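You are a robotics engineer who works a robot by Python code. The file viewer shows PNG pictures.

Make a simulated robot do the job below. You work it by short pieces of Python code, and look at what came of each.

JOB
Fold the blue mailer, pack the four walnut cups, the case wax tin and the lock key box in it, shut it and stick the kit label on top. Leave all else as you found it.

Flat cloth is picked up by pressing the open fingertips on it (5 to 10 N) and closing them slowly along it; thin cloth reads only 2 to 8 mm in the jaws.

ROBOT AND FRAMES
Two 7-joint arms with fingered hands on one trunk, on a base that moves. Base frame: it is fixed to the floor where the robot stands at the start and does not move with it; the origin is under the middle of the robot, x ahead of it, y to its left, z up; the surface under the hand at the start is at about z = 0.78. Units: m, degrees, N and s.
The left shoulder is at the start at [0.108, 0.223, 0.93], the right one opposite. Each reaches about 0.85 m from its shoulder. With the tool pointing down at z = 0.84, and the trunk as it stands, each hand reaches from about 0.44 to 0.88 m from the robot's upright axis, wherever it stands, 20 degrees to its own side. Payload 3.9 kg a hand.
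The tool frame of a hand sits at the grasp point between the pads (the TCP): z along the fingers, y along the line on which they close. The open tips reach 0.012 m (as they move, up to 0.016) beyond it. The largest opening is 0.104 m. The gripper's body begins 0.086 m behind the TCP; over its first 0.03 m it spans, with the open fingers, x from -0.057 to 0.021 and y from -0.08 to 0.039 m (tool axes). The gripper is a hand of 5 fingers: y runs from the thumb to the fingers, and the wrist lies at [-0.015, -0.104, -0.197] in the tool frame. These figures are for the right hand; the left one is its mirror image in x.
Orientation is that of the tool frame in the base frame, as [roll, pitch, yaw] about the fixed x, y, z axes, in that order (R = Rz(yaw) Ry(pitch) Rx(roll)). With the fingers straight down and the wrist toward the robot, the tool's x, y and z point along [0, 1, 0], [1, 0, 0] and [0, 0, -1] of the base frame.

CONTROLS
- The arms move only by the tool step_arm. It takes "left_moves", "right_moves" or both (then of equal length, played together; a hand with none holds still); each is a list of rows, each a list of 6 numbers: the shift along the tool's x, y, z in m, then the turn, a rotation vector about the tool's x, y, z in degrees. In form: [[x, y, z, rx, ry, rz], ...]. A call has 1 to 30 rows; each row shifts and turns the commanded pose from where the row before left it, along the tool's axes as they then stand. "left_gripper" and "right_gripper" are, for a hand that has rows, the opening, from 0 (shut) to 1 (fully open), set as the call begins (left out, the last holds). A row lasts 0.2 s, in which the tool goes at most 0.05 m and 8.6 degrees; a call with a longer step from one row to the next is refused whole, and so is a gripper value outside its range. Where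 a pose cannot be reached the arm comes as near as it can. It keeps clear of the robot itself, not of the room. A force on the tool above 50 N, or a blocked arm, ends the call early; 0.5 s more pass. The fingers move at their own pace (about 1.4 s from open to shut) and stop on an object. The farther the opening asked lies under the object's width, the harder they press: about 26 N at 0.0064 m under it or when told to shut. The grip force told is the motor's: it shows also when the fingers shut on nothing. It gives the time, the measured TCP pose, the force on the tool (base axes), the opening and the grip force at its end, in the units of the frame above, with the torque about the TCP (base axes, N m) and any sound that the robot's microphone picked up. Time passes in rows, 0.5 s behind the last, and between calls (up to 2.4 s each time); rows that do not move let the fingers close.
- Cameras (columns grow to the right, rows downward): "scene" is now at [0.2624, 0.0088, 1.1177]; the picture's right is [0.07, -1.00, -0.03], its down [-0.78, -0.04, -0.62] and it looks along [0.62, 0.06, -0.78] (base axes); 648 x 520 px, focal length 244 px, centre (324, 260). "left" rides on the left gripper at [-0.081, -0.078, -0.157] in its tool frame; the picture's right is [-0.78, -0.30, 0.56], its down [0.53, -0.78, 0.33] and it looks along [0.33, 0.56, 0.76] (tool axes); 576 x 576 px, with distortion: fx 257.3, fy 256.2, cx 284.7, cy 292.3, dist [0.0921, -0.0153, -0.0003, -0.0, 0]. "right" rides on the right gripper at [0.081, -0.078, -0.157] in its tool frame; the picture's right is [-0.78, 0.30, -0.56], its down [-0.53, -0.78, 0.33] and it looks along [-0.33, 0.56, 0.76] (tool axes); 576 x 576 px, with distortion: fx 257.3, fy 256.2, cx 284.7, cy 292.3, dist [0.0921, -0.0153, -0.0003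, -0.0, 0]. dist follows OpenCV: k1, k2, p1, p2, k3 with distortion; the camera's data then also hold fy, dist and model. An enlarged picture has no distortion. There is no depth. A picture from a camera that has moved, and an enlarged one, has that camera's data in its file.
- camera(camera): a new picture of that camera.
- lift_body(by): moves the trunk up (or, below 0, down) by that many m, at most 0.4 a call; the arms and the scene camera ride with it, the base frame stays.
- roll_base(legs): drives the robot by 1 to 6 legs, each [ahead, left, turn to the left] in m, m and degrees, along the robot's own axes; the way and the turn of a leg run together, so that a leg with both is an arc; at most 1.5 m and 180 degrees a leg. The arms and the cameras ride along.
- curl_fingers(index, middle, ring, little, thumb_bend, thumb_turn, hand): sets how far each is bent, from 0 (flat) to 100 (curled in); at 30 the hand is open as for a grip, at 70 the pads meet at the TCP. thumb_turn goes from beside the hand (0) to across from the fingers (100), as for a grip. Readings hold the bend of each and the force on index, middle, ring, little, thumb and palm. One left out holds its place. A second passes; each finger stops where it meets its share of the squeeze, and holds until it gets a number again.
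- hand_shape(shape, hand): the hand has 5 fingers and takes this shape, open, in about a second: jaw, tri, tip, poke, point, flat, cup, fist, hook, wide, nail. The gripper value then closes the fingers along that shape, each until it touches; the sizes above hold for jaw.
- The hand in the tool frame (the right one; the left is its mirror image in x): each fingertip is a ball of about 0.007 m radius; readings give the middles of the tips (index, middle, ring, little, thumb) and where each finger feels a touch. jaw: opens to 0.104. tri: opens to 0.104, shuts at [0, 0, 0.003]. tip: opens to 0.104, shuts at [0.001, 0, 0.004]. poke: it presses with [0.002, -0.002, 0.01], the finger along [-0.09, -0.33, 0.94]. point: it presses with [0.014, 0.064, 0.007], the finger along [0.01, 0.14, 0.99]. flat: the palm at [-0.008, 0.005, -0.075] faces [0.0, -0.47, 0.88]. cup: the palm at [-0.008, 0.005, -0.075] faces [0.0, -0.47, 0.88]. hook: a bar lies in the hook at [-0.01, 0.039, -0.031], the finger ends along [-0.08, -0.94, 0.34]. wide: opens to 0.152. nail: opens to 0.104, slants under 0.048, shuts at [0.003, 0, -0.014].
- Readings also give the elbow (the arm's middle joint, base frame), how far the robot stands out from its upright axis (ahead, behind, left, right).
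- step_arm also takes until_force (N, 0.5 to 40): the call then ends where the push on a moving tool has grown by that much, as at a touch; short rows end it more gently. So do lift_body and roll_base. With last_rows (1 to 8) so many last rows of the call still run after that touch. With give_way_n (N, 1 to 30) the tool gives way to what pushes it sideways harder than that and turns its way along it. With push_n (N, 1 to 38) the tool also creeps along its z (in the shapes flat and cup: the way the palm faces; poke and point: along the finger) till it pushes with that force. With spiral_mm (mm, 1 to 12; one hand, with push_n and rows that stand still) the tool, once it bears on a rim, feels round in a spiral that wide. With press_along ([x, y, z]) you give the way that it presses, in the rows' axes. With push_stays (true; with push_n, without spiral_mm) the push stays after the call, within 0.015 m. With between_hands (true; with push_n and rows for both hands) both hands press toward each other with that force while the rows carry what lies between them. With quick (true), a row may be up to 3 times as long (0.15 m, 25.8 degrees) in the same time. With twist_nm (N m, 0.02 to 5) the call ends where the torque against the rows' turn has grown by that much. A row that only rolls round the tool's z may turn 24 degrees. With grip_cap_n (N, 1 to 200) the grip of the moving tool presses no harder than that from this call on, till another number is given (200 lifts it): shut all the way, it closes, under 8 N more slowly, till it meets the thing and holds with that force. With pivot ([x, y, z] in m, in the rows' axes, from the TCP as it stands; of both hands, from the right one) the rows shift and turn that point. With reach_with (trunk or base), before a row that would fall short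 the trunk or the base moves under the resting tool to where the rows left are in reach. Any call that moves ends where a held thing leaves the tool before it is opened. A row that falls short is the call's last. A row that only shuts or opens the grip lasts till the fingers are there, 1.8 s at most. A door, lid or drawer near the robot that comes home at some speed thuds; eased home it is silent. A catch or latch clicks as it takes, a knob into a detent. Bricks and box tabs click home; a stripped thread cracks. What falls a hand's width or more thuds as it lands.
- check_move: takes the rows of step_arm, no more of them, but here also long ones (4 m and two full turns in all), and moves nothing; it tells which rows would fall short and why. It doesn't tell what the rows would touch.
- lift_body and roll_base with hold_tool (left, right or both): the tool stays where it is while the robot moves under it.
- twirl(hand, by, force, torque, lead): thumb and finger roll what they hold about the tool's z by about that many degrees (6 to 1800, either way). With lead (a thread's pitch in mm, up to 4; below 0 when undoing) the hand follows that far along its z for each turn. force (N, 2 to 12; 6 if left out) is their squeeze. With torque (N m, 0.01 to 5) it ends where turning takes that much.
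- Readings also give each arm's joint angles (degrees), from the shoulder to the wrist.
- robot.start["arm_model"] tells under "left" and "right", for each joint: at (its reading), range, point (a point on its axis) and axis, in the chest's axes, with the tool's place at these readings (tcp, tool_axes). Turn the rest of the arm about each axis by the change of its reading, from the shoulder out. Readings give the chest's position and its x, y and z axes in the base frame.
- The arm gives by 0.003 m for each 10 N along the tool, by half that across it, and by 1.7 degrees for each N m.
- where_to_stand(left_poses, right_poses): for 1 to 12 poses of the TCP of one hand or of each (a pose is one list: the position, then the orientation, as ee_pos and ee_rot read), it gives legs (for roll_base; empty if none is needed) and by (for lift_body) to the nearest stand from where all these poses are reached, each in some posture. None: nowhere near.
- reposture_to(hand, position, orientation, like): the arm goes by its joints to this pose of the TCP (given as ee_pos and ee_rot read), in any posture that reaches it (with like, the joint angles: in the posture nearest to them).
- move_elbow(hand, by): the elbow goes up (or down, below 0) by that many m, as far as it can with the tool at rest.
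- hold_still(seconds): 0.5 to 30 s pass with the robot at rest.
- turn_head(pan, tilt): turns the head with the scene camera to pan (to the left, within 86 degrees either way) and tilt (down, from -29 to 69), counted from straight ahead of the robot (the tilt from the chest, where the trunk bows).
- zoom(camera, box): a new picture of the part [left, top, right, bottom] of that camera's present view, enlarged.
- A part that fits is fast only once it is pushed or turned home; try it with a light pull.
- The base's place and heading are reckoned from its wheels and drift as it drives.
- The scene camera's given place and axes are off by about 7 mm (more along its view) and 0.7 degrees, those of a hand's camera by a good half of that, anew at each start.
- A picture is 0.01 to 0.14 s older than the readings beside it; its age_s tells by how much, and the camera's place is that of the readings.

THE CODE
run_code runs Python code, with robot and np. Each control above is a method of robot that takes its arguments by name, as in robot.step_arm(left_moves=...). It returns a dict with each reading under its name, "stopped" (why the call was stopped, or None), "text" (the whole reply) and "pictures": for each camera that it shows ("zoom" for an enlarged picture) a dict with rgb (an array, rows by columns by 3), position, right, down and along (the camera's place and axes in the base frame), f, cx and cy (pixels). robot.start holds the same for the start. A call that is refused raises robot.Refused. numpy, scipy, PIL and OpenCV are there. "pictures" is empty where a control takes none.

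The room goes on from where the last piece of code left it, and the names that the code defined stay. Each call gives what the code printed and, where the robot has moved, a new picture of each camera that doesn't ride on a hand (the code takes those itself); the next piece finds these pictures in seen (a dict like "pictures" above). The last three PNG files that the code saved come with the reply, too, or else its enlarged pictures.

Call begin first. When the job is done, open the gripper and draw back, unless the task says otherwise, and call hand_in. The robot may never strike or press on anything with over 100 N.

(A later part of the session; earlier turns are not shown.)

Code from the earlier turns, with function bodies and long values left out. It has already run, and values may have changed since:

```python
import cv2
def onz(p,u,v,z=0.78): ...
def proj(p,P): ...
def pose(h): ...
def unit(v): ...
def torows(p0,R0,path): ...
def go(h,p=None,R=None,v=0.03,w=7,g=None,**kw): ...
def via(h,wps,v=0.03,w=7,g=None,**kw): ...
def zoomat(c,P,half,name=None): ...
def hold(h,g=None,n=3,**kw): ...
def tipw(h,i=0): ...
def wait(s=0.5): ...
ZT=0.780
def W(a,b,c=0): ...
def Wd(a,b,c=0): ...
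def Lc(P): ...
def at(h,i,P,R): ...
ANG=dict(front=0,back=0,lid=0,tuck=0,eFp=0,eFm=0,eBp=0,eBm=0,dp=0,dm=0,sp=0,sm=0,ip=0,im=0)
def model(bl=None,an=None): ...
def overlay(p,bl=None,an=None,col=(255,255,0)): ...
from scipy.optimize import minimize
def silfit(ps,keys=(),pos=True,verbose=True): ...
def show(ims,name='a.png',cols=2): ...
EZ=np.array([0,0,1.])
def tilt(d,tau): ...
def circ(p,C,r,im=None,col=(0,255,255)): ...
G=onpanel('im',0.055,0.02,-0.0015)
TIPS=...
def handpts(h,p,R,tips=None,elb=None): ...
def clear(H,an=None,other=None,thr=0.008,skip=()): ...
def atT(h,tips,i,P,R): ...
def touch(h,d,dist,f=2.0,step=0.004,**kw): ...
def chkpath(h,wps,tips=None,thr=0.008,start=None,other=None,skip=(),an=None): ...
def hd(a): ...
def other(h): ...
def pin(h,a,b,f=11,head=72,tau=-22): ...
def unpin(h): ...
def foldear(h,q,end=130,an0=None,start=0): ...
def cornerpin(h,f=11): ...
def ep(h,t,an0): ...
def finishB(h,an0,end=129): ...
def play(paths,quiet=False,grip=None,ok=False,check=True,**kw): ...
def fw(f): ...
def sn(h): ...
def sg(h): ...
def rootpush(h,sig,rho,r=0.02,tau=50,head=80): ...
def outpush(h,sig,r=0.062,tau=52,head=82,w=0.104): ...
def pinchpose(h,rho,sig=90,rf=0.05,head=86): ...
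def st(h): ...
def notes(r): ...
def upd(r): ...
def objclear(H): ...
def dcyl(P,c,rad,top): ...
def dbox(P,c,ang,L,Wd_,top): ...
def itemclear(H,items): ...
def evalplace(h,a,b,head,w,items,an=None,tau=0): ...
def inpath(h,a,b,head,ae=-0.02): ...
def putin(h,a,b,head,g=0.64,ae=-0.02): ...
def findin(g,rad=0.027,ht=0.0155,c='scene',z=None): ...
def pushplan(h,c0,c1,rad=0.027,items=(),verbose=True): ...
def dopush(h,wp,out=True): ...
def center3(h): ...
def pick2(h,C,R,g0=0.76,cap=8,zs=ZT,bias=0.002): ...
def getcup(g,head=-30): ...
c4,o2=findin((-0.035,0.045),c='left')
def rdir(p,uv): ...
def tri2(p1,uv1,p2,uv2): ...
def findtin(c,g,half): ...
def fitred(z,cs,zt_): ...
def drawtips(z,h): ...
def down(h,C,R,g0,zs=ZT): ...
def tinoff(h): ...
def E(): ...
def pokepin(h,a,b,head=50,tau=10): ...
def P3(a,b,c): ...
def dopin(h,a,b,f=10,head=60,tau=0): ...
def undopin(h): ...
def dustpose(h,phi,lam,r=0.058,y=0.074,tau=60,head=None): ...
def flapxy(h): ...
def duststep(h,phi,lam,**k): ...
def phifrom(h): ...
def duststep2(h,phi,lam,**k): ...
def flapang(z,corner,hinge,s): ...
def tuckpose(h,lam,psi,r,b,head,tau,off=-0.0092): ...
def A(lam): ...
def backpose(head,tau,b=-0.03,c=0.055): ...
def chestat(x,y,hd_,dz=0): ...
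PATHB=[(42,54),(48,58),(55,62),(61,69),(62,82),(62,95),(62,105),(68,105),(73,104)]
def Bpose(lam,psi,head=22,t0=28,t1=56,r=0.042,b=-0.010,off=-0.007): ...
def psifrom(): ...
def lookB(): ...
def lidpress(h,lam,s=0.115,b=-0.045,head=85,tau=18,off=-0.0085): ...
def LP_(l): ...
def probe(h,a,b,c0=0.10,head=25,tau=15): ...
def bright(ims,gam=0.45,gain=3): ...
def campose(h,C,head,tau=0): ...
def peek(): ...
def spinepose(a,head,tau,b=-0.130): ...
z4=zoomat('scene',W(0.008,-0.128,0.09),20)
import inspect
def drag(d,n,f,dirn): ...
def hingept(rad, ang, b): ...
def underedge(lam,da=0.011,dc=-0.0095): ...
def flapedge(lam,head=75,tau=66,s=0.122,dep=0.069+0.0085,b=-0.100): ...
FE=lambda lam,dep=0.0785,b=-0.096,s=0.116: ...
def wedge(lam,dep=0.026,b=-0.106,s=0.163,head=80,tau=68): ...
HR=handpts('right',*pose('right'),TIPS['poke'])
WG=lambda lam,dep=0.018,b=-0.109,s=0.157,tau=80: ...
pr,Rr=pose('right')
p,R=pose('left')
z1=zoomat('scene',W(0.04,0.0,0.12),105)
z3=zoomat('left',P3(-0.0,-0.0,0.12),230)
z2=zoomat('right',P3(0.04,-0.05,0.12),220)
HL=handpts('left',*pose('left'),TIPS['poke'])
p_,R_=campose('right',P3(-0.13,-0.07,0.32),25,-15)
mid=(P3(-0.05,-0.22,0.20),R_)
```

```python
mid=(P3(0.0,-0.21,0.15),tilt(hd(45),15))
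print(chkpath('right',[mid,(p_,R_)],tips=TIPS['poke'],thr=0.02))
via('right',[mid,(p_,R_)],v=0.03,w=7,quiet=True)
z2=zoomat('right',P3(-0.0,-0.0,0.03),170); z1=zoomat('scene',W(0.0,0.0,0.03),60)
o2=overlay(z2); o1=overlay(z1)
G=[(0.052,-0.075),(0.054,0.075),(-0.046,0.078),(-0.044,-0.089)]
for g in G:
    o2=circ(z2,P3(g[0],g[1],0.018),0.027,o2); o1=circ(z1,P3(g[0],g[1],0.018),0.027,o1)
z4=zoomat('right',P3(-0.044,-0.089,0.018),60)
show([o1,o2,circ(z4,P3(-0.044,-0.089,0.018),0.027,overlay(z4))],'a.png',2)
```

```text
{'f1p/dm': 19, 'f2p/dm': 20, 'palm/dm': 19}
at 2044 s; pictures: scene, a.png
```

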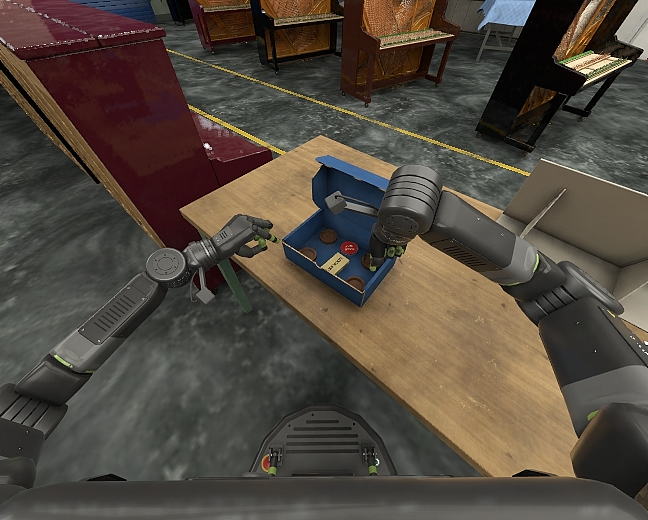

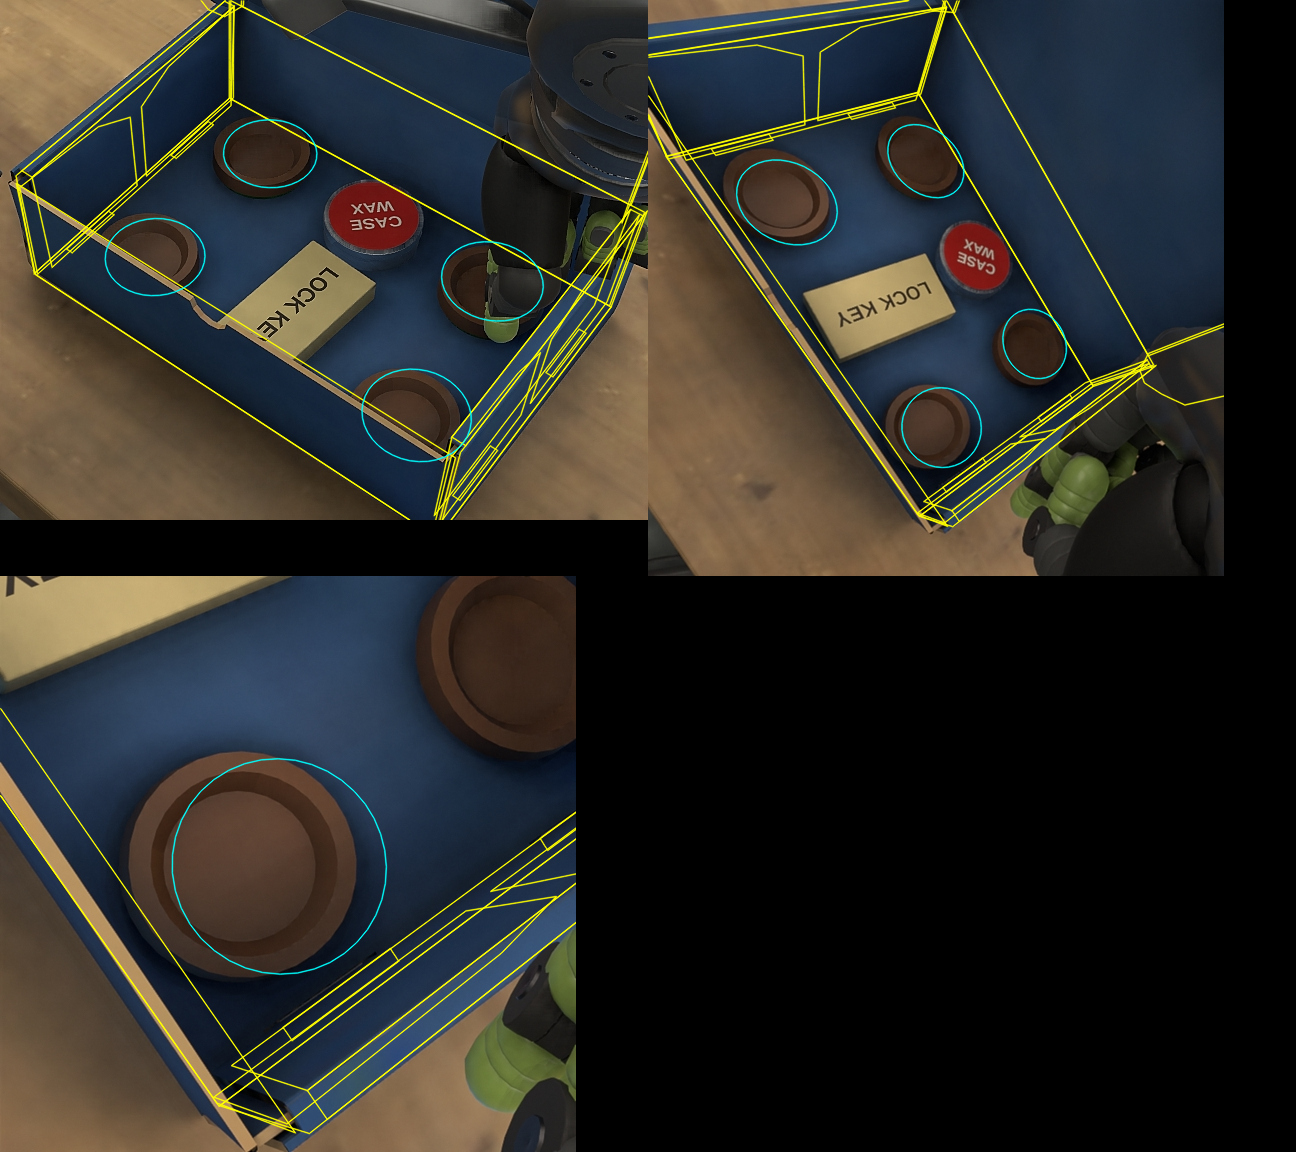

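```python
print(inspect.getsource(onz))
def fitrim(z,g,c=0.0185,rad=0.0285):
    im=z['rgb'].astype(float); m=cv2.GaussianBlur((im[...,0]>im[...,2]*1.15).astype(np.float32),(0,0),1.0)-0.5
    t=np.linspace(0,2*np.pi,48); ring=np.stack([np.cos(t),np.sin(t),0*t],1)
    def hull(x):
        C=P3(g[0]+x[0]/1000,g[1]+x[1]/1000,0); r=rad+x[2]/1000
        return cv2.convexHull(np.round(np.vstack([proj(z,C+r*ring+[0,0,0.006]),proj(z,C+r*ring+[0,0,c-0.002])])*8).astype(np.int32))
    def cost(x):
        k=np.zeros(m.shape,np.uint8); cv2.fillPoly(k,[hull(x)],255,cv2.LINE_AA,3); return -(k/255.*m).sum()
    x=np.zeros(3)
    for sc in (5,1.5): x=minimize(cost,x,method='Nelder-Mead',options=dict(initial_simplex=np.vstack([x,x+sc*np.diag([1,1,0.3])]),xatol=0.05,fatol=1)).x
    o=np.ascontiguousarray(z['rgb'].copy()); cv2.polylines(o,[hull(x)],True,(0,255,255),1,cv2.LINE_AA,3)
    return np.array(g)+x[:2]/1000,rad+x[2]/1000,o
os_=[]
for g in ((-0.05,-0.083),(-0.05,0.087),(0.05,-0.074),(0.053,0.08)):
    z=zoomat('right',P3(g[0],g[1],0.018),55); c,r,o=fitrim(z,g); print(np.round(c,4),round(r,4)); 
    for k in ('front','im','ip','back'):
        cv2.polylines(o,[np.round(proj(z,model(None,ANG)[0][k])*8).astype(np.int32)],True,(255,255,0),1,cv2.LINE_AA,3)
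    os_.append(o)
show(os_,'a.png',2)
for uv in ((804-648,292),(925-648,254),(955-648,313),(838-648,359)):
    print(np.round(Lc(onz(z2,uv,ZT+0.025)),4))
```

```text
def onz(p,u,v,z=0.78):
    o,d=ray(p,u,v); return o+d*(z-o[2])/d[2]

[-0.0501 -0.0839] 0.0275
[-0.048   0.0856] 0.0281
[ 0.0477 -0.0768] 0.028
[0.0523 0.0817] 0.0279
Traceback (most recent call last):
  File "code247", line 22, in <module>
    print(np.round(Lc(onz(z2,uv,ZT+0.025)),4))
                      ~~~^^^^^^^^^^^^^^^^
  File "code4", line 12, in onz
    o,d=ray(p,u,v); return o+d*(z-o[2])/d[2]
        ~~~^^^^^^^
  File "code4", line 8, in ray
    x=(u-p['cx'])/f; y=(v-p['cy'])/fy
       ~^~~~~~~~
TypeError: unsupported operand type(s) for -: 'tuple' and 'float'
at 2044 s; pictures: a.png
```

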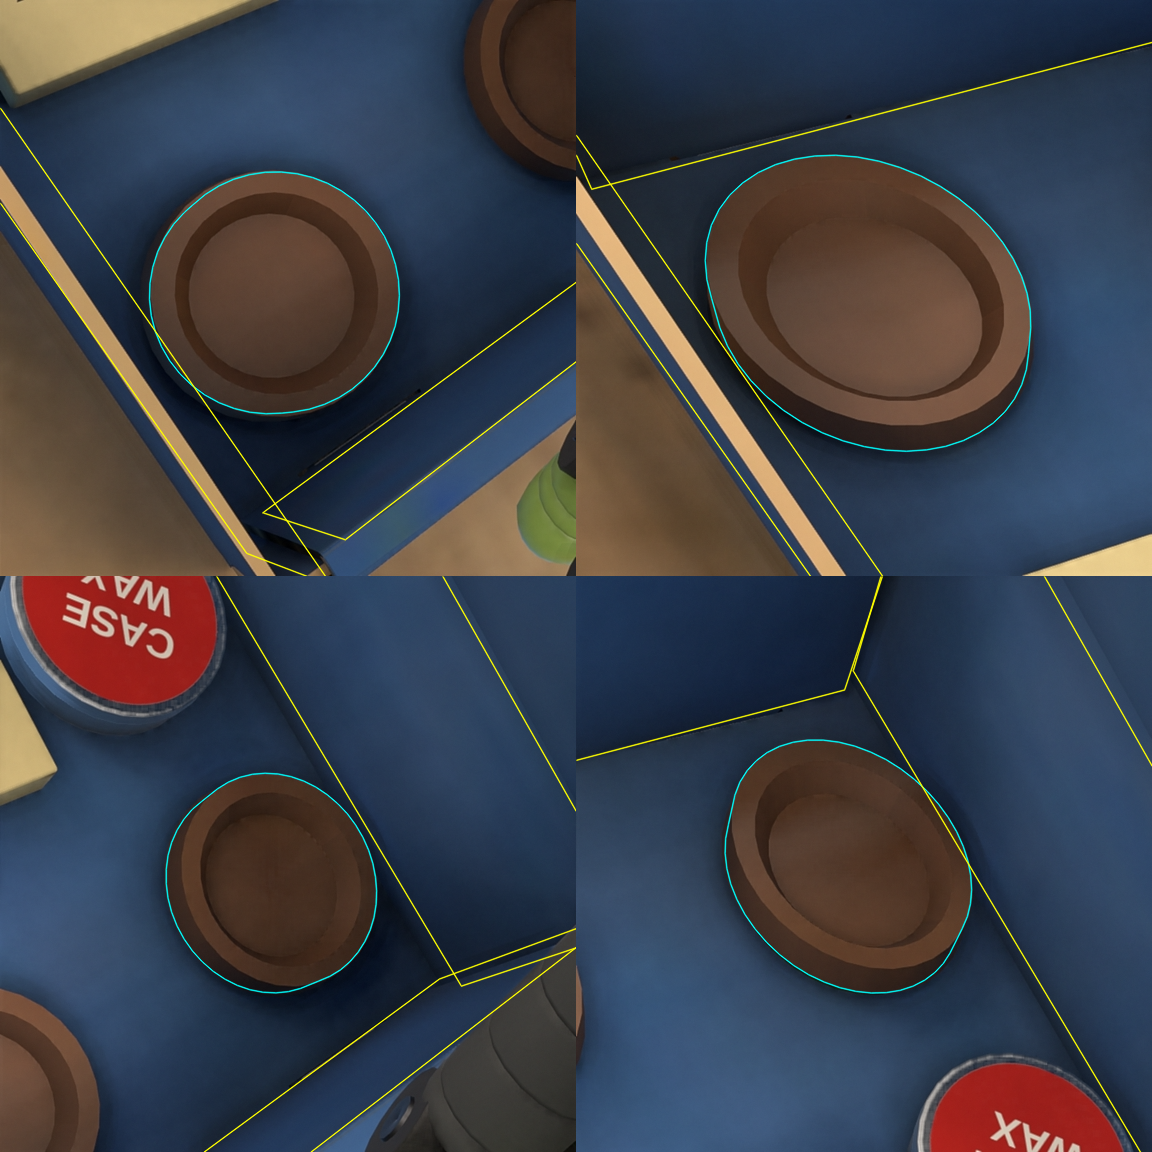

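```python
for uv in ((804-648,292),(925-648,254),(955-648,313),(838-648,359)):
    print(np.round(Lc(onz(z2,uv[0],uv[1],ZT+0.025)),4))
def plancup(h,c0,c1,cz=0.0185):
    c0=np.array(c0);c1=np.array(c1); d=(c1-c0)/np.linalg.norm(c1-c0); s_=1 if h=='left' else -1
    t0=c0+d*0.003; t1=c1+d*0.0135; best=[]
    for hh in (-20,0,20,40,60):
        for tau in (-15,-8,0,8):
            R=tilt(hd(-s_*hh),tau); m=30; why=None
            wp=[(atT(h,TIPS['poke'],0,P3(t[0],t[1],c),R),R) for t,c in ((t0,0.11),(t0,0.045),(t0,cz),(t1,cz),(t1-d*0.005,0.045),(t0,0.11))]
            for p,_ in wp:
                c={k_:v for k_,v in clear(handpts(h,p,R,TIPS['poke']),None,None,0.03).items() if not(k_.endswith('bottom') or k_.endswith('table'))}
                if c and min(c.values())<m: m=min(c.values()); why=min(c,key=c.get)
            best.append((m,hh,tau,why,wp))
    best.sort(key=lambda b:-b[0])
    for b in best[:8]: print(h,b[:4],robot.check_move(**{h+'_moves':torows(*pose(h),b[4])})['text'][:60].replace('\n',' '))
    return best
bL=plancup('left',(-0.050,-0.084),(-0.036,-0.067))
bR=plancup('right',(-0.048,0.0856),(-0.036,0.068))
bL2=plancup('left',(-0.048,0.0856),(-0.036,0.068))
```

```text
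[-0.0706  0.0236  0.025 ]
[0.0102 0.0153 0.025 ]
[ 0.0055 -0.0282  0.025 ]
[-0.0765 -0.0197  0.025 ]
left (13, -20, -15, 'th0/front') left hand would fall short: row 2, 3, 4 (row 2: the arm woul
left (11, 0, -15, 'th0/front') every row is in reach left fingertips at the last pose, as n
left (11, 20, -15, 'th0/front') every row is in reach left fingertips at the last pose, as n
left (6, -20, -8, 'th0/front') left hand would fall short: row 2, 3 (row 2: the arm would m
left (6, 40, -8, 'th0/front') every row is in reach left fingertips at the last pose, as n
left (6, 60, 0, 'f1p/im') every row is in reach left fingertips at the last pose, as n
left (3, 0, -8, 'th0/front') every row is in reach left fingertips at the last pose, as n
left (3, 20, -8, 'th0/front') every row is in reach left fingertips at the last pose, as n
right (14, -20, -15, 'th0/ip') every row is in reach right fingertips at the last pose, as 
right (13, 0, -15, 'th0/front') every row is in reach right fingertips at the last pose, as 
right (10, 20, -15, 'f0p/ip') every row is in reach right fingertips at the last pose, as 
right (7, -20, -8, 'th0/front') right hand would fall short: row 3 (row 3: the arm would mee
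right (5, 0, -8, 'th0/front') every row is in reach right fingertips at the last pose, as 
right (5, 20, -8, 'th0/front') every row is in reach right fingertips at the last pose, as 
right (5, 40, -8, 'f0p/ip') every row is in reach right fingertips at the last pose, as 
right (5, 60, 0, 'f1p/ip') every row is in reach right fingertips at the last pose, as 
left (11, 60, -15, 'th0/ip') every row is in reach left fingertips at the last pose, as n
left (5, 60, -8, 'th0/ip') every row is in reach left fingertips at the last pose, as n
left (0, 40, -15, 'f3k/ip') every row is in reach left fingertips at the last pose, as n
left (-2, 60, 0, 'th0/ip') every row is in reach left fingertips at the last pose, as n
left (-4, 40, -8, 'f3k/ip') every row is in reach left fingertips at the last pose, as n
left (-8, 20, -15, 'f3k/ip') every row is in reach left fingertips at the last pose, as n
left (-9, 0, -15, 'f3p/kp') every row is in reach left fingertips at the last pose, as n
left (-9, 0, -8, 'f3d/ip') every row is in reach left fingertips at the last pose, as n
at 2044 s; pictures: scene
```

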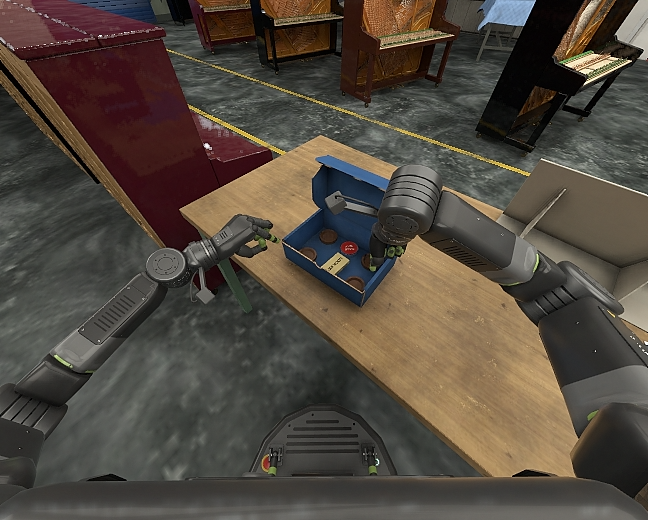

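```python
p,R=pose('left')
go('left',P3(-0.10,0.25,0.15),tilt(hd(-25),35),v=0.03,quiet=True)
wp=[b for b in bR if b[1]==0 and b[2]==-15][0][4]; Rw=wp[0][1]
pre=[(P3(-0.07,-0.03,0.135),Rw)]
HL=handpts('left',*pose('left'),TIPS['poke'])
print(chkpath('right',pre+wp[:3],tips=TIPS['poke'],thr=0.015,other=HL,skip=[('f0d','bottom'),('f0d','table')]))
via('right',pre+wp[:1],v=0.025,quiet=True,until_force=5)
via('right',wp[1:2],v=0.012,quiet=True,until_force=5); st('right')
za=zoomat('right',P3(-0.048,0.0856,0.02),90); zc=zoomat('scene',P3(-0.048,0.0856,0.04),40)
show([circ(za,P3(-0.048,0.0856,0.018),0.028),zc['rgb']],'a.png',2)
```

```text
{'hands': 55, 'th0/front': 13}
 thumb [-0.0365  0.0855  0.087 ] idx [-0.046   0.0831  0.0447] mid [-0.0358  0.0709  0.0931] w 0.0 [0.0, 0.1, 0.1, 0.1, 0.0, 0.0] [0.0, -0.3, 0.4] other [-0.2, -0.1, -0.3]
at 2058 s; pictures: scene, a.png
```

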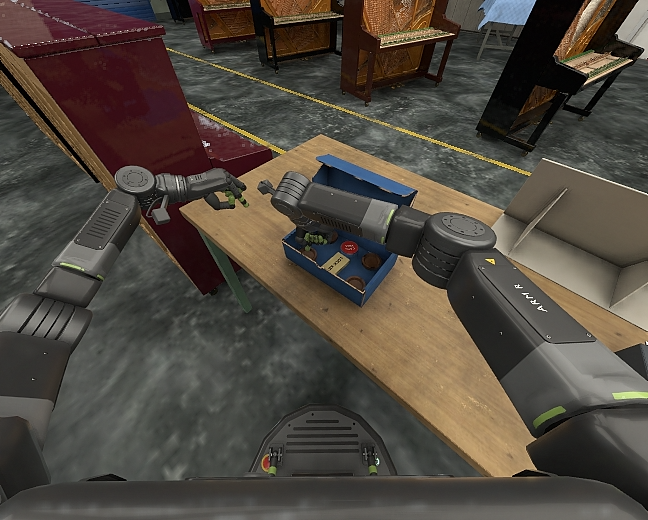

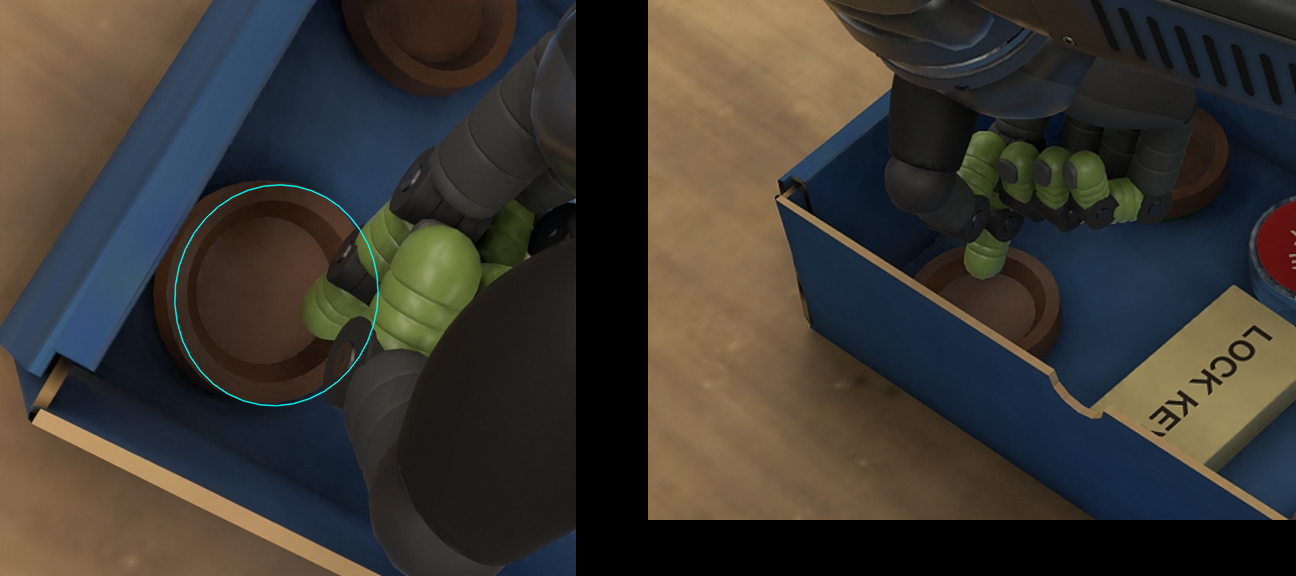

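```python
h='right'
r=touch(h,-EZ,0.030,f=2.0,step=0.003); st(h)
L=Lc(tipw(h,0)); cz=L[2]+0.0012
d=unit(np.array([0.012,-0.0205,0]))
t1=np.array([-0.035,0.068])+d[:2]*0.0135
go(h,at(h,0,P3(L[0],L[1],cz),Rw),Rw,v=0.003,quiet=True)
go(h,at(h,0,P3(t1[0],t1[1],cz),Rw),Rw,v=0.004,until_force=4,ok=True,quiet=True); st(h)
go(h,at(h,0,P3(t1[0]-d[0]*0.006,t1[1]-d[1]*0.006,cz+0.002),Rw),Rw,v=0.004,quiet=True)
go(h,at(h,0,P3(t1[0]-d[0]*0.006,t1[1]-d[1]*0.006,0.05),Rw),Rw,v=0.01,quiet=True)
za=zoomat('right',P3(-0.04,0.07,0.02),90); zc=zoomat('scene',P3(-0.04,0.05,0.04),45)
show([circ(za,P3(-0.035,0.068,0.018),0.028),zc['rgb']],'a.png',2)
```

```text
right t=2060.5 pos=[0.555, 0.6088, 0.7992] err=[-1.2  0.7  2.4]mm 0.0deg F=[0.1, -0.3, 0.0] w=0.0 ff=[0.1, 0.0, 0.0, 0.0, 0.1, 0.0] touch=None
  NOTE: ["stopped in row 10 (right hand): the force on the tool changed by as much as was asked; the commanded pose now lies on the row's line, as far along as the tool got"]
 thumb [-0.0377  0.0862  0.0594] idx [-0.0481  0.0843  0.0175] mid [-0.037   0.0715  0.0655] w 0.0 [0.1, 0.0, 0.0, 0.0, 0.1, 0.0] [0.1, -0.3, 0.0] other [-0.1, 0.0, 0.4]
 thumb [-0.0201  0.0564  0.061 ] idx [-0.0294  0.0535  0.018 ] mid [-0.0194  0.0418  0.0671] w 0.0 [0.1, 0.0, 0.0, 0.0, 0.0, 0.0] [-0.5, 1.6, 0.4] other [0.1, -0.5, 0.4]
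at 2065 s; pictures: scene, a.png
```

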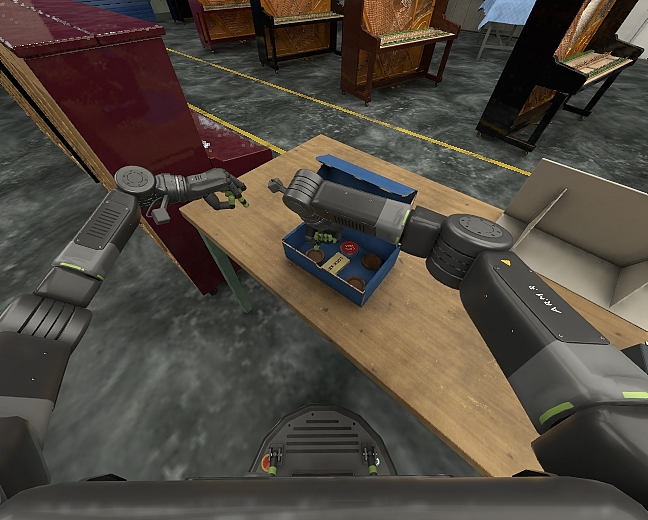

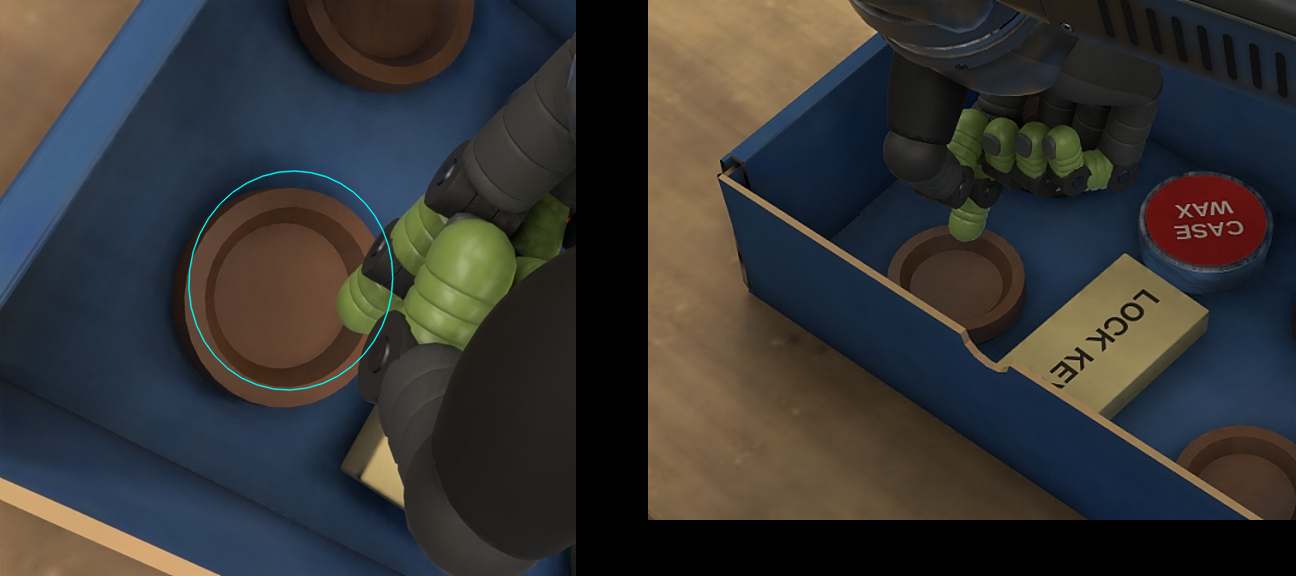

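```python
wp=[(at(h,0,P3(-0.036,0.02,0.055),Rw),Rw),(at(h,0,P3(-0.036,-0.002,0.048),Rw),Rw)]
print(chkpath(h,wp+[(at(h,0,P3(-0.036,-0.002,0.03),Rw),Rw),(at(h,0,P3(-0.028,-0.002,0.03),Rw),Rw)],tips=TIPS['poke'],thr=0.015))
via(h,wp,v=0.012,quiet=True,until_force=4)
r=touch(h,-EZ,0.028,f=1.8,step=0.003); st(h)
pa=[float(x) for x in Rw.T@-EZ]
hold(h,None,4,push_n=2.5,press_along=pa); st(h)
s_=Rw.T@Wd(0.001,0); r=upd(robot.step_arm(right_moves=[[float(s_[0]),float(s_[1]),float(s_[2]),0,0,0]]*8,push_n=2.5,press_along=pa)); st(h)
p,R=pose(h); go(h,p+[0,0,0.006],R,v=0.004,quiet=True); go(h,p+[-0.01,0,0.07],R,v=0.015,quiet=True)
za=zoomat('right',P3(-0.03,0.0,0.02),120); zc=zoomat('scene',P3(-0.02,0.0,0.04),55)
show([overlay(za),overlay(zc)],'a.png',2)
```

```text
{}
right t=2071.2 pos=[0.5589, 0.5248, 0.8079] err=[-2.  -0.4  3.2]mm 0.0deg F=[-0.4, -0.2, 1.0] w=0.0 ff=[0.9, 0.0, 0.1, 0.0, 0.0, 0.0] touch=[[0.0052, 0.0031, 0.0111], None, None, None, None]
  NOTE: ["stopped in row 10 (right hand): the force on the tool changed by as much as was asked; the commanded pose now lies on the row's line, as far along as the tool got"]
 thumb [-0.0293  0.0027  0.0681] idx [-0.0379 -0.0009  0.0251] mid [-0.0285 -0.0119  0.0742] w 0.0 [0.9, 0.0, 0.1, 0.0, 0.0, 0.0] [-0.4, -0.2, 1.0] other [-1.0, -0.3, 0.2]
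 thumb [-0.0272  0.0019  0.0674] idx [-0.0367 -0.0007  0.0252] mid [-0.0264 -0.0127  0.0735] w 0.0 [3.7, 0.0, 0.2, 0.1, 0.0, 0.1] [-0.7, -1.9, 3.5] other [0.3, 0.4, -0.5]
 thumb [-0.0212  0.0017  0.0699] idx [-0.0287 -0.0021  0.0252] mid [-0.0204 -0.0129  0.076 ] w 0.0 [2.7, 0.0, 0.0, 0.0, 0.0, 0.0] [-0.6, -0.2, 2.8] other [-1.0, -0.6, 0.5]
at 2077 s; pictures: scene, a.png
```

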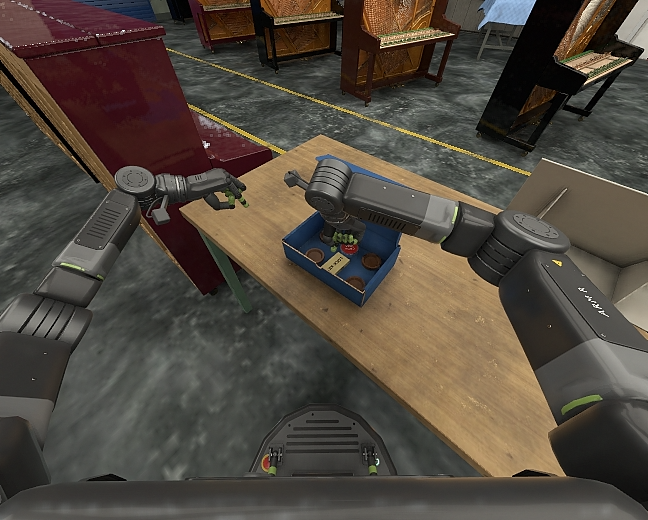

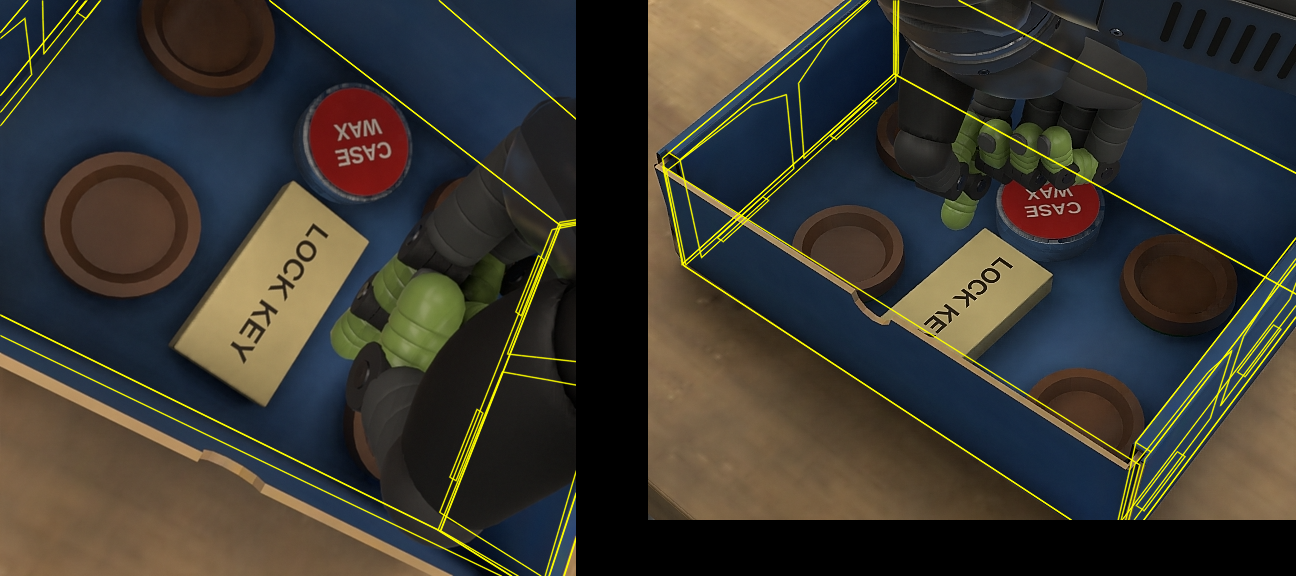

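```python
for uv in ((174,346),(266,405),(368,242),(294,181)):
    print(np.round(Lc(onz(za,uv[0],uv[1],ZT+0.018)),4))
for uv in ((0,360),(198,456),(264,488),(430,572)):
    print('wall',np.round(Lc(onz(za,uv[0],uv[1],ZT+0.080)),4))
print(np.round([Lc(q) for q in model(None,ANG)[0]['front']],4))
```

```text
[-0.0694  0.0278  0.018 ]
[-0.0731 -0.0169  0.018 ]
[ 0.0097 -0.0244  0.018 ]
[0.0143 0.0193 0.018 ]
wall [-0.0941  0.0764  0.08  ]
wall [-0.095   0.0165  0.08  ]
wall [-0.0953 -0.0067  0.08  ]
wall [-0.0973 -0.0752  0.08  ]
[[-0.0875 -0.13    0.003 ]
 [-0.0875  0.13    0.003 ]
 [-0.0888  0.13    0.0785]
 [-0.0888 -0.13    0.0785]]
at 2077 s; pictures: none, as the robot has not moved
```

```python
wpo=[(P3(-0.055,-0.02,0.135),Rw),(P3(-0.064,-0.129,0.148),tilt(hd(25),-15)),(P3(0.0,-0.24,0.15),tilt(hd(50),25))]
print(chkpath('right',wpo,tips=TIPS['poke'],thr=0.015))
via('right',wpo,v=0.03,quiet=True)
h='left'
wp=[b for b in bL if b[1]==20 and b[2]==-15][0][4]; Rw=wp[0][1]
pre=[(P3(-0.08,0.12,0.15),tilt(hd(-22),0)),(P3(-0.07,0.02,0.135),Rw)]
HR=handpts('right',*pose('right'),TIPS['poke'])
print(chkpath(h,pre+wp[:3],tips=TIPS['poke'],thr=0.015,other=HR,skip=[('f0d','bottom'),('f0d','table')]))
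via(h,pre+wp[:1],v=0.025,quiet=True,until_force=5)
via(h,wp[1:2],v=0.012,quiet=True,until_force=5); st(h)
za=zoomat('left',P3(-0.05,-0.084,0.02),90); zc=zoomat('scene',P3(-0.05,-0.084,0.04),40)
show([circ(za,P3(-0.050,-0.084,0.018),0.028),zc['rgb']],'a.png',2)
```

```text
{}
Traceback (most recent call last):
  File "code253", line 3, in <module>
    via('right',wpo,v=0.03,quiet=True)
    ~~~^^^^^^^^^^^^^^^^^^^^^^^^^^^^^^^
  File "code7", line 50, in via
    return play({h:densify(h,wps,v,w)},grip=None if g is None else {h:g},**kw)
  File "code97", line 8, in play
    if not t.startswith('every row is in reach'): raise Halt('precheck '+h+': '+t[:400])
                                                  ^^^^^^^^^^^^^^^^^^^^^^^^^^^^^^^^^^^^^^
Halt: precheck right: right hand would fall short: row 12, 13 (row 12: joint 4 at its end (1 is at the shoulder); short by 0.019 m and 7.0 degrees; the last pose is in reach with the trunk moved by 0.05 m; with reach_with the robot looks for a place from which the rows are in reach)
right fingertips at the last pose, as now bent (base frame): [[0.587, 0.291, 0.927], [0.577, 0.265, 0.971], [0.585, 0.249, 0.977], [0.59,
at 2077 s; pictures: scene
```

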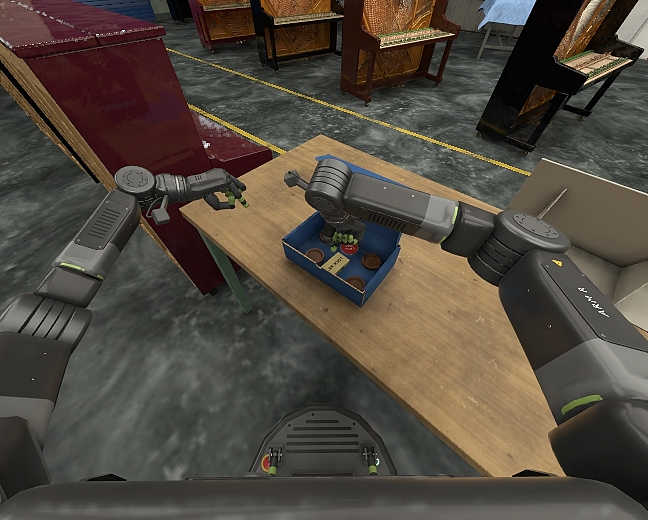

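```python
wpo=[(P3(-0.055,-0.02,0.135),pose('right')[1]),(P3(-0.064,-0.129,0.148),tilt(hd(25),-15)),(P3(0.0,-0.205,0.135),tilt(hd(45),10)),(P3(0.06,-0.24,0.13),tilt(hd(55),25))]
print(chkpath('right',wpo,tips=TIPS['poke'],thr=0.015))
via('right',wpo,v=0.03,quiet=True)
h='left'
wp=[b for b in bL if b[1]==20 and b[2]==-15][0][4]; Rw=wp[0][1]
pre=[(P3(-0.08,0.12,0.15),tilt(hd(-22),0)),(P3(-0.07,0.02,0.135),Rw)]
HR=handpts('right',*pose('right'),TIPS['poke'])
print(chkpath(h,pre+wp[:3],tips=TIPS['poke'],thr=0.015,other=HR,skip=[('f0d','bottom'),('f0d','table')]))
via(h,pre+wp[:1],v=0.025,quiet=True,until_force=5)
via(h,wp[1:2],v=0.012,quiet=True,until_force=5); st(h)
za=zoomat('left',P3(-0.05,-0.084,0.02),90); zc=zoomat('scene',P3(-0.05,-0.084,0.04),40)
show([circ(za,P3(-0.050,-0.084,0.018),0.028),zc['rgb']],'a.png',2)
```

```text
{}
{'hands': 115, 'th0/front': 11, 'f0p/km': 12, 'f0p/im': 11, 'palm/km': 14, 'palm/im': 14}
 thumb [-0.0422 -0.0883  0.0891] idx [-0.0497 -0.0833  0.0464] mid [-0.0372 -0.076   0.0951] w 0.0 [0.0, 0.1, 0.0, 0.0, 0.1, 0.0] [-0.2, 0.8, 0.3] other [-0.2, -0.5, -0.3]
at 2098 s; pictures: scene, a.png
```

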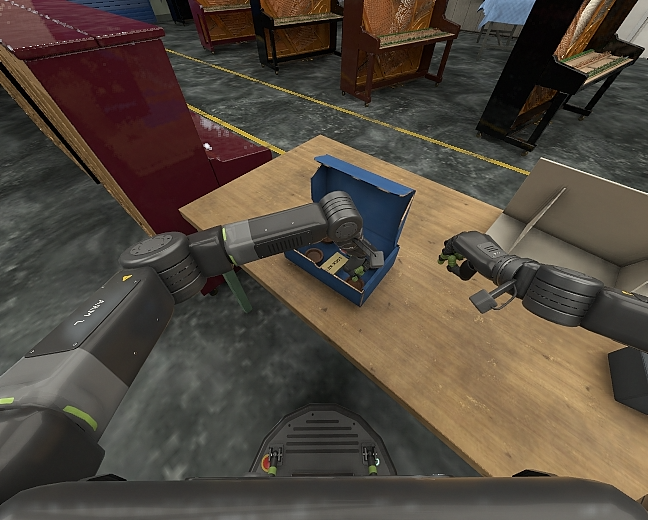

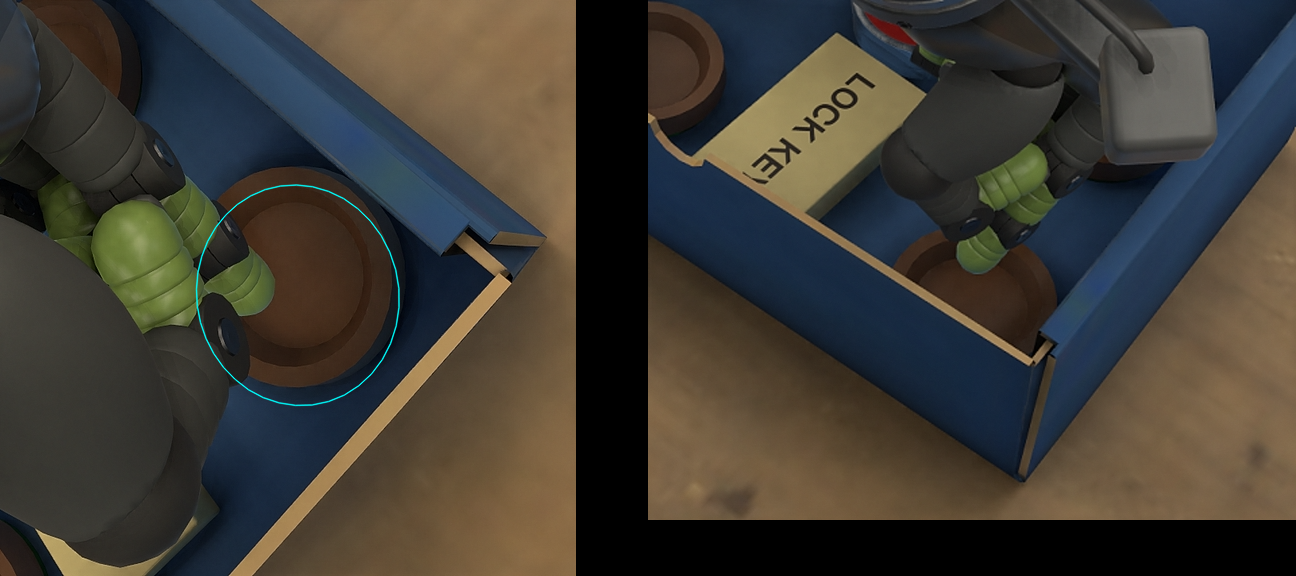

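```python
go(h,at(h,0,P3(-0.047,-0.082,0.03),Rw),Rw,v=0.006,quiet=True,until_force=3,ok=True)
r=touch(h,-EZ,0.014,f=2.0,step=0.002); st(h)
L=Lc(tipw(h,0)); cz=max(L[2]+0.0008,0.0178)
d=unit(np.array([0.013,0.018,0]))
t1=np.array([-0.036,-0.066])+d[:2]*0.0135
go(h,at(h,0,P3(t1[0],t1[1],cz),Rw),Rw,v=0.004,until_force=4,ok=True,quiet=True); st(h)
go(h,at(h,0,P3(t1[0]-d[0]*0.006,t1[1]-d[1]*0.006,cz+0.002),Rw),Rw,v=0.004,quiet=True)
go(h,at(h,0,P3(t1[0]-d[0]*0.006,t1[1]-d[1]*0.006,0.05),Rw),Rw,v=0.01,quiet=True)
go(h,at(h,0,P3(-0.045,-0.04,0.11),Rw),Rw,v=0.015,quiet=True)
za=zoomat('left',P3(-0.02,-0.05,0.02),120); zc=zoomat('scene',P3(-0.02,-0.02,0.04),55)
show([circ(za,P3(-0.036,-0.066,0.018),0.028,overlay(za)),zc['rgb']],'a.png',2)
```

```text
left t=2100.2 pos=[0.5464, 0.4454, 0.8013] err=[-0.4 -2.6  2. ]mm 0.1deg F=[0.0, 0.8, 0.4] w=0.0 ff=[0.6, 0.0, 0.0, 0.1, 0.0, 0.0] touch=[[-0.0049, 0.0041, 0.0113], None, None, None, None]
 thumb [-0.0402 -0.0912  0.0613] idx [-0.0475 -0.0857  0.0186] mid [-0.0352 -0.0789  0.0674] w 0.0 [0.6, 0.0, 0.0, 0.1, 0.0, 0.0] [0.0, 0.8, 0.4] other [0.4, 0.6, 0.7]
 thumb [-0.0213 -0.0586  0.0604] idx [-0.0268 -0.0527  0.017 ] mid [-0.0164 -0.0463  0.0664] w 0.0 [0.1, 0.0, 0.1, 0.1, 0.0, 0.1] [0.1, 0.5, 0.7] other [0.0, 0.2, 0.3]
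at 2106 s; pictures: scene, a.png
```

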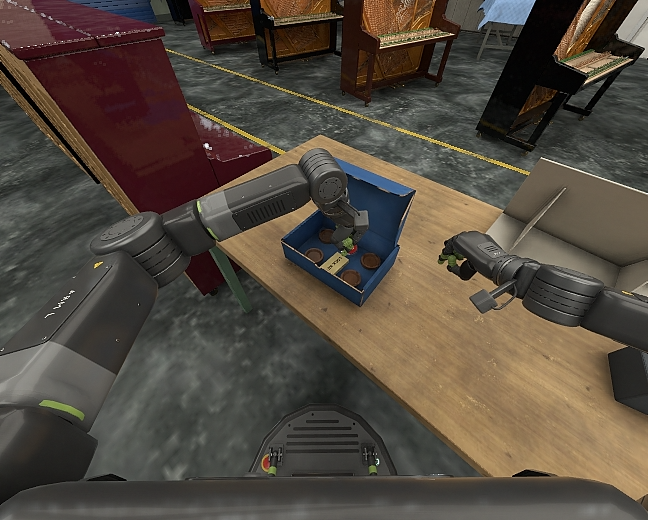

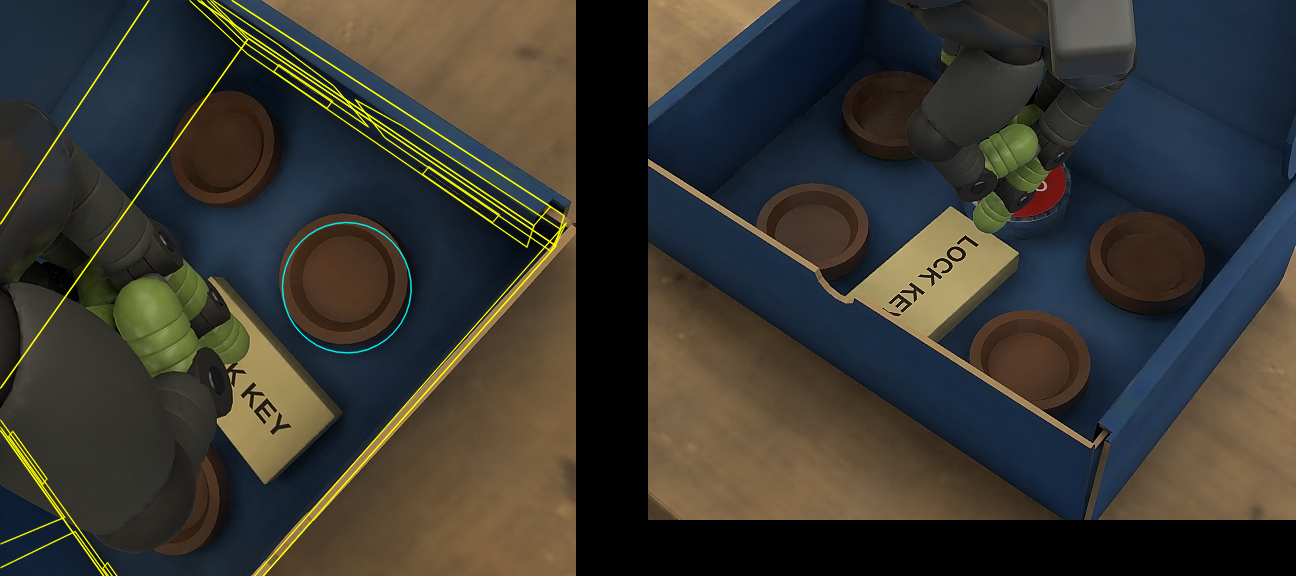

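```python
wpo=[(P3(-0.07,0.02,0.135),Rw),(P3(-0.08,0.12,0.15),tilt(hd(-22),0)),(P3(-0.08,0.22,0.15),tilt(hd(-25),25))]
print(chkpath('left',wpo,tips=TIPS['poke'],thr=0.015))
via('left',wpo,v=0.03,quiet=True)
print(PATHB)
z1=zoomat('scene',W(0.04,0.0,0.12),105)
z3=zoomat('left',P3(0.02,-0.0,0.12),200); z2=zoomat('right',P3(0.04,-0.05,0.12),220)
silfit([z1,z3,z2],('lid','tuck','dm','dp','front'),True)
show([overlay(z1),overlay(z2),overlay(z3)],'a.png',2)
```

```text
{}
[(42, 54), (48, 58), (55, 62), (61, 69), (62, 82), (62, 95), (62, 105), (68, 105), (73, 104)]
O [0.5964 0.5259 0.78  ] th 356.72 {'lid': np.float64(-3.2), 'tuck': np.float64(74.4), 'dm': np.float64(76.6), 'dp': np.float64(95.2), 'front': np.float64(97.1)}
at 2109 s; pictures: scene, a.png
```

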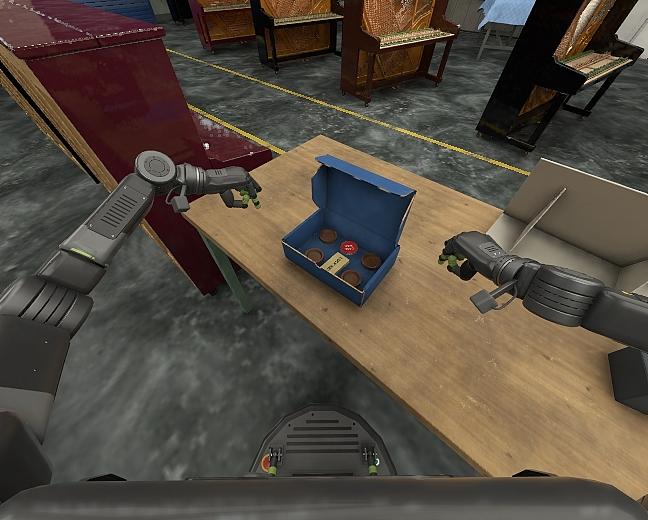

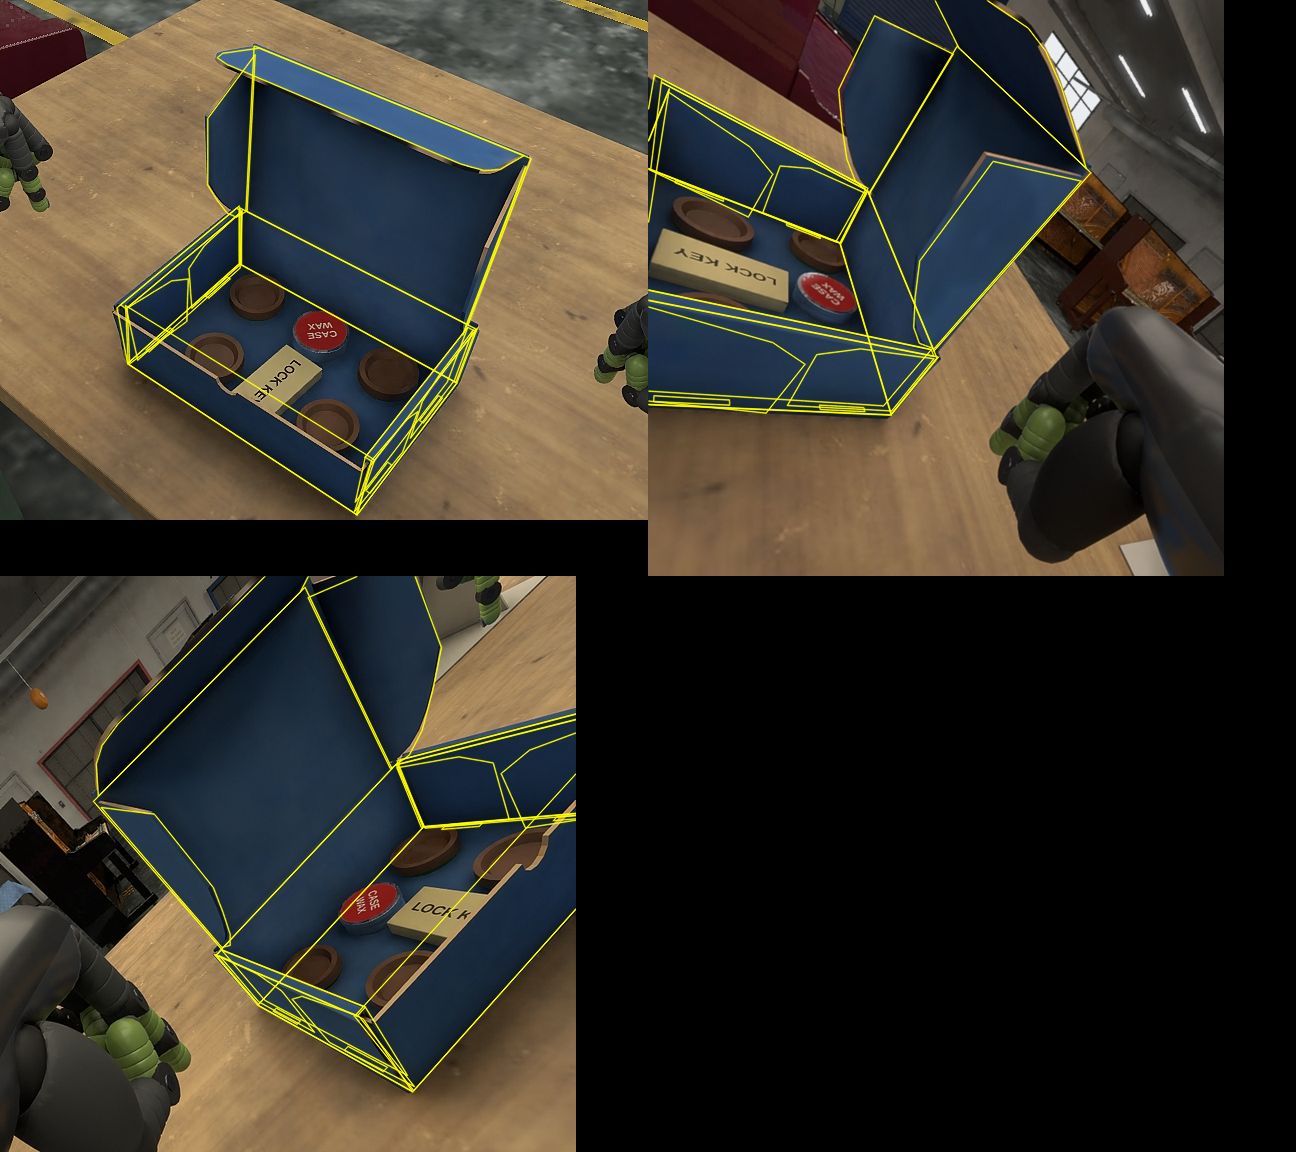

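```python
ANG['front']=88
```

```text
at 2109 s; pictures: none, as the robot has not moved
```

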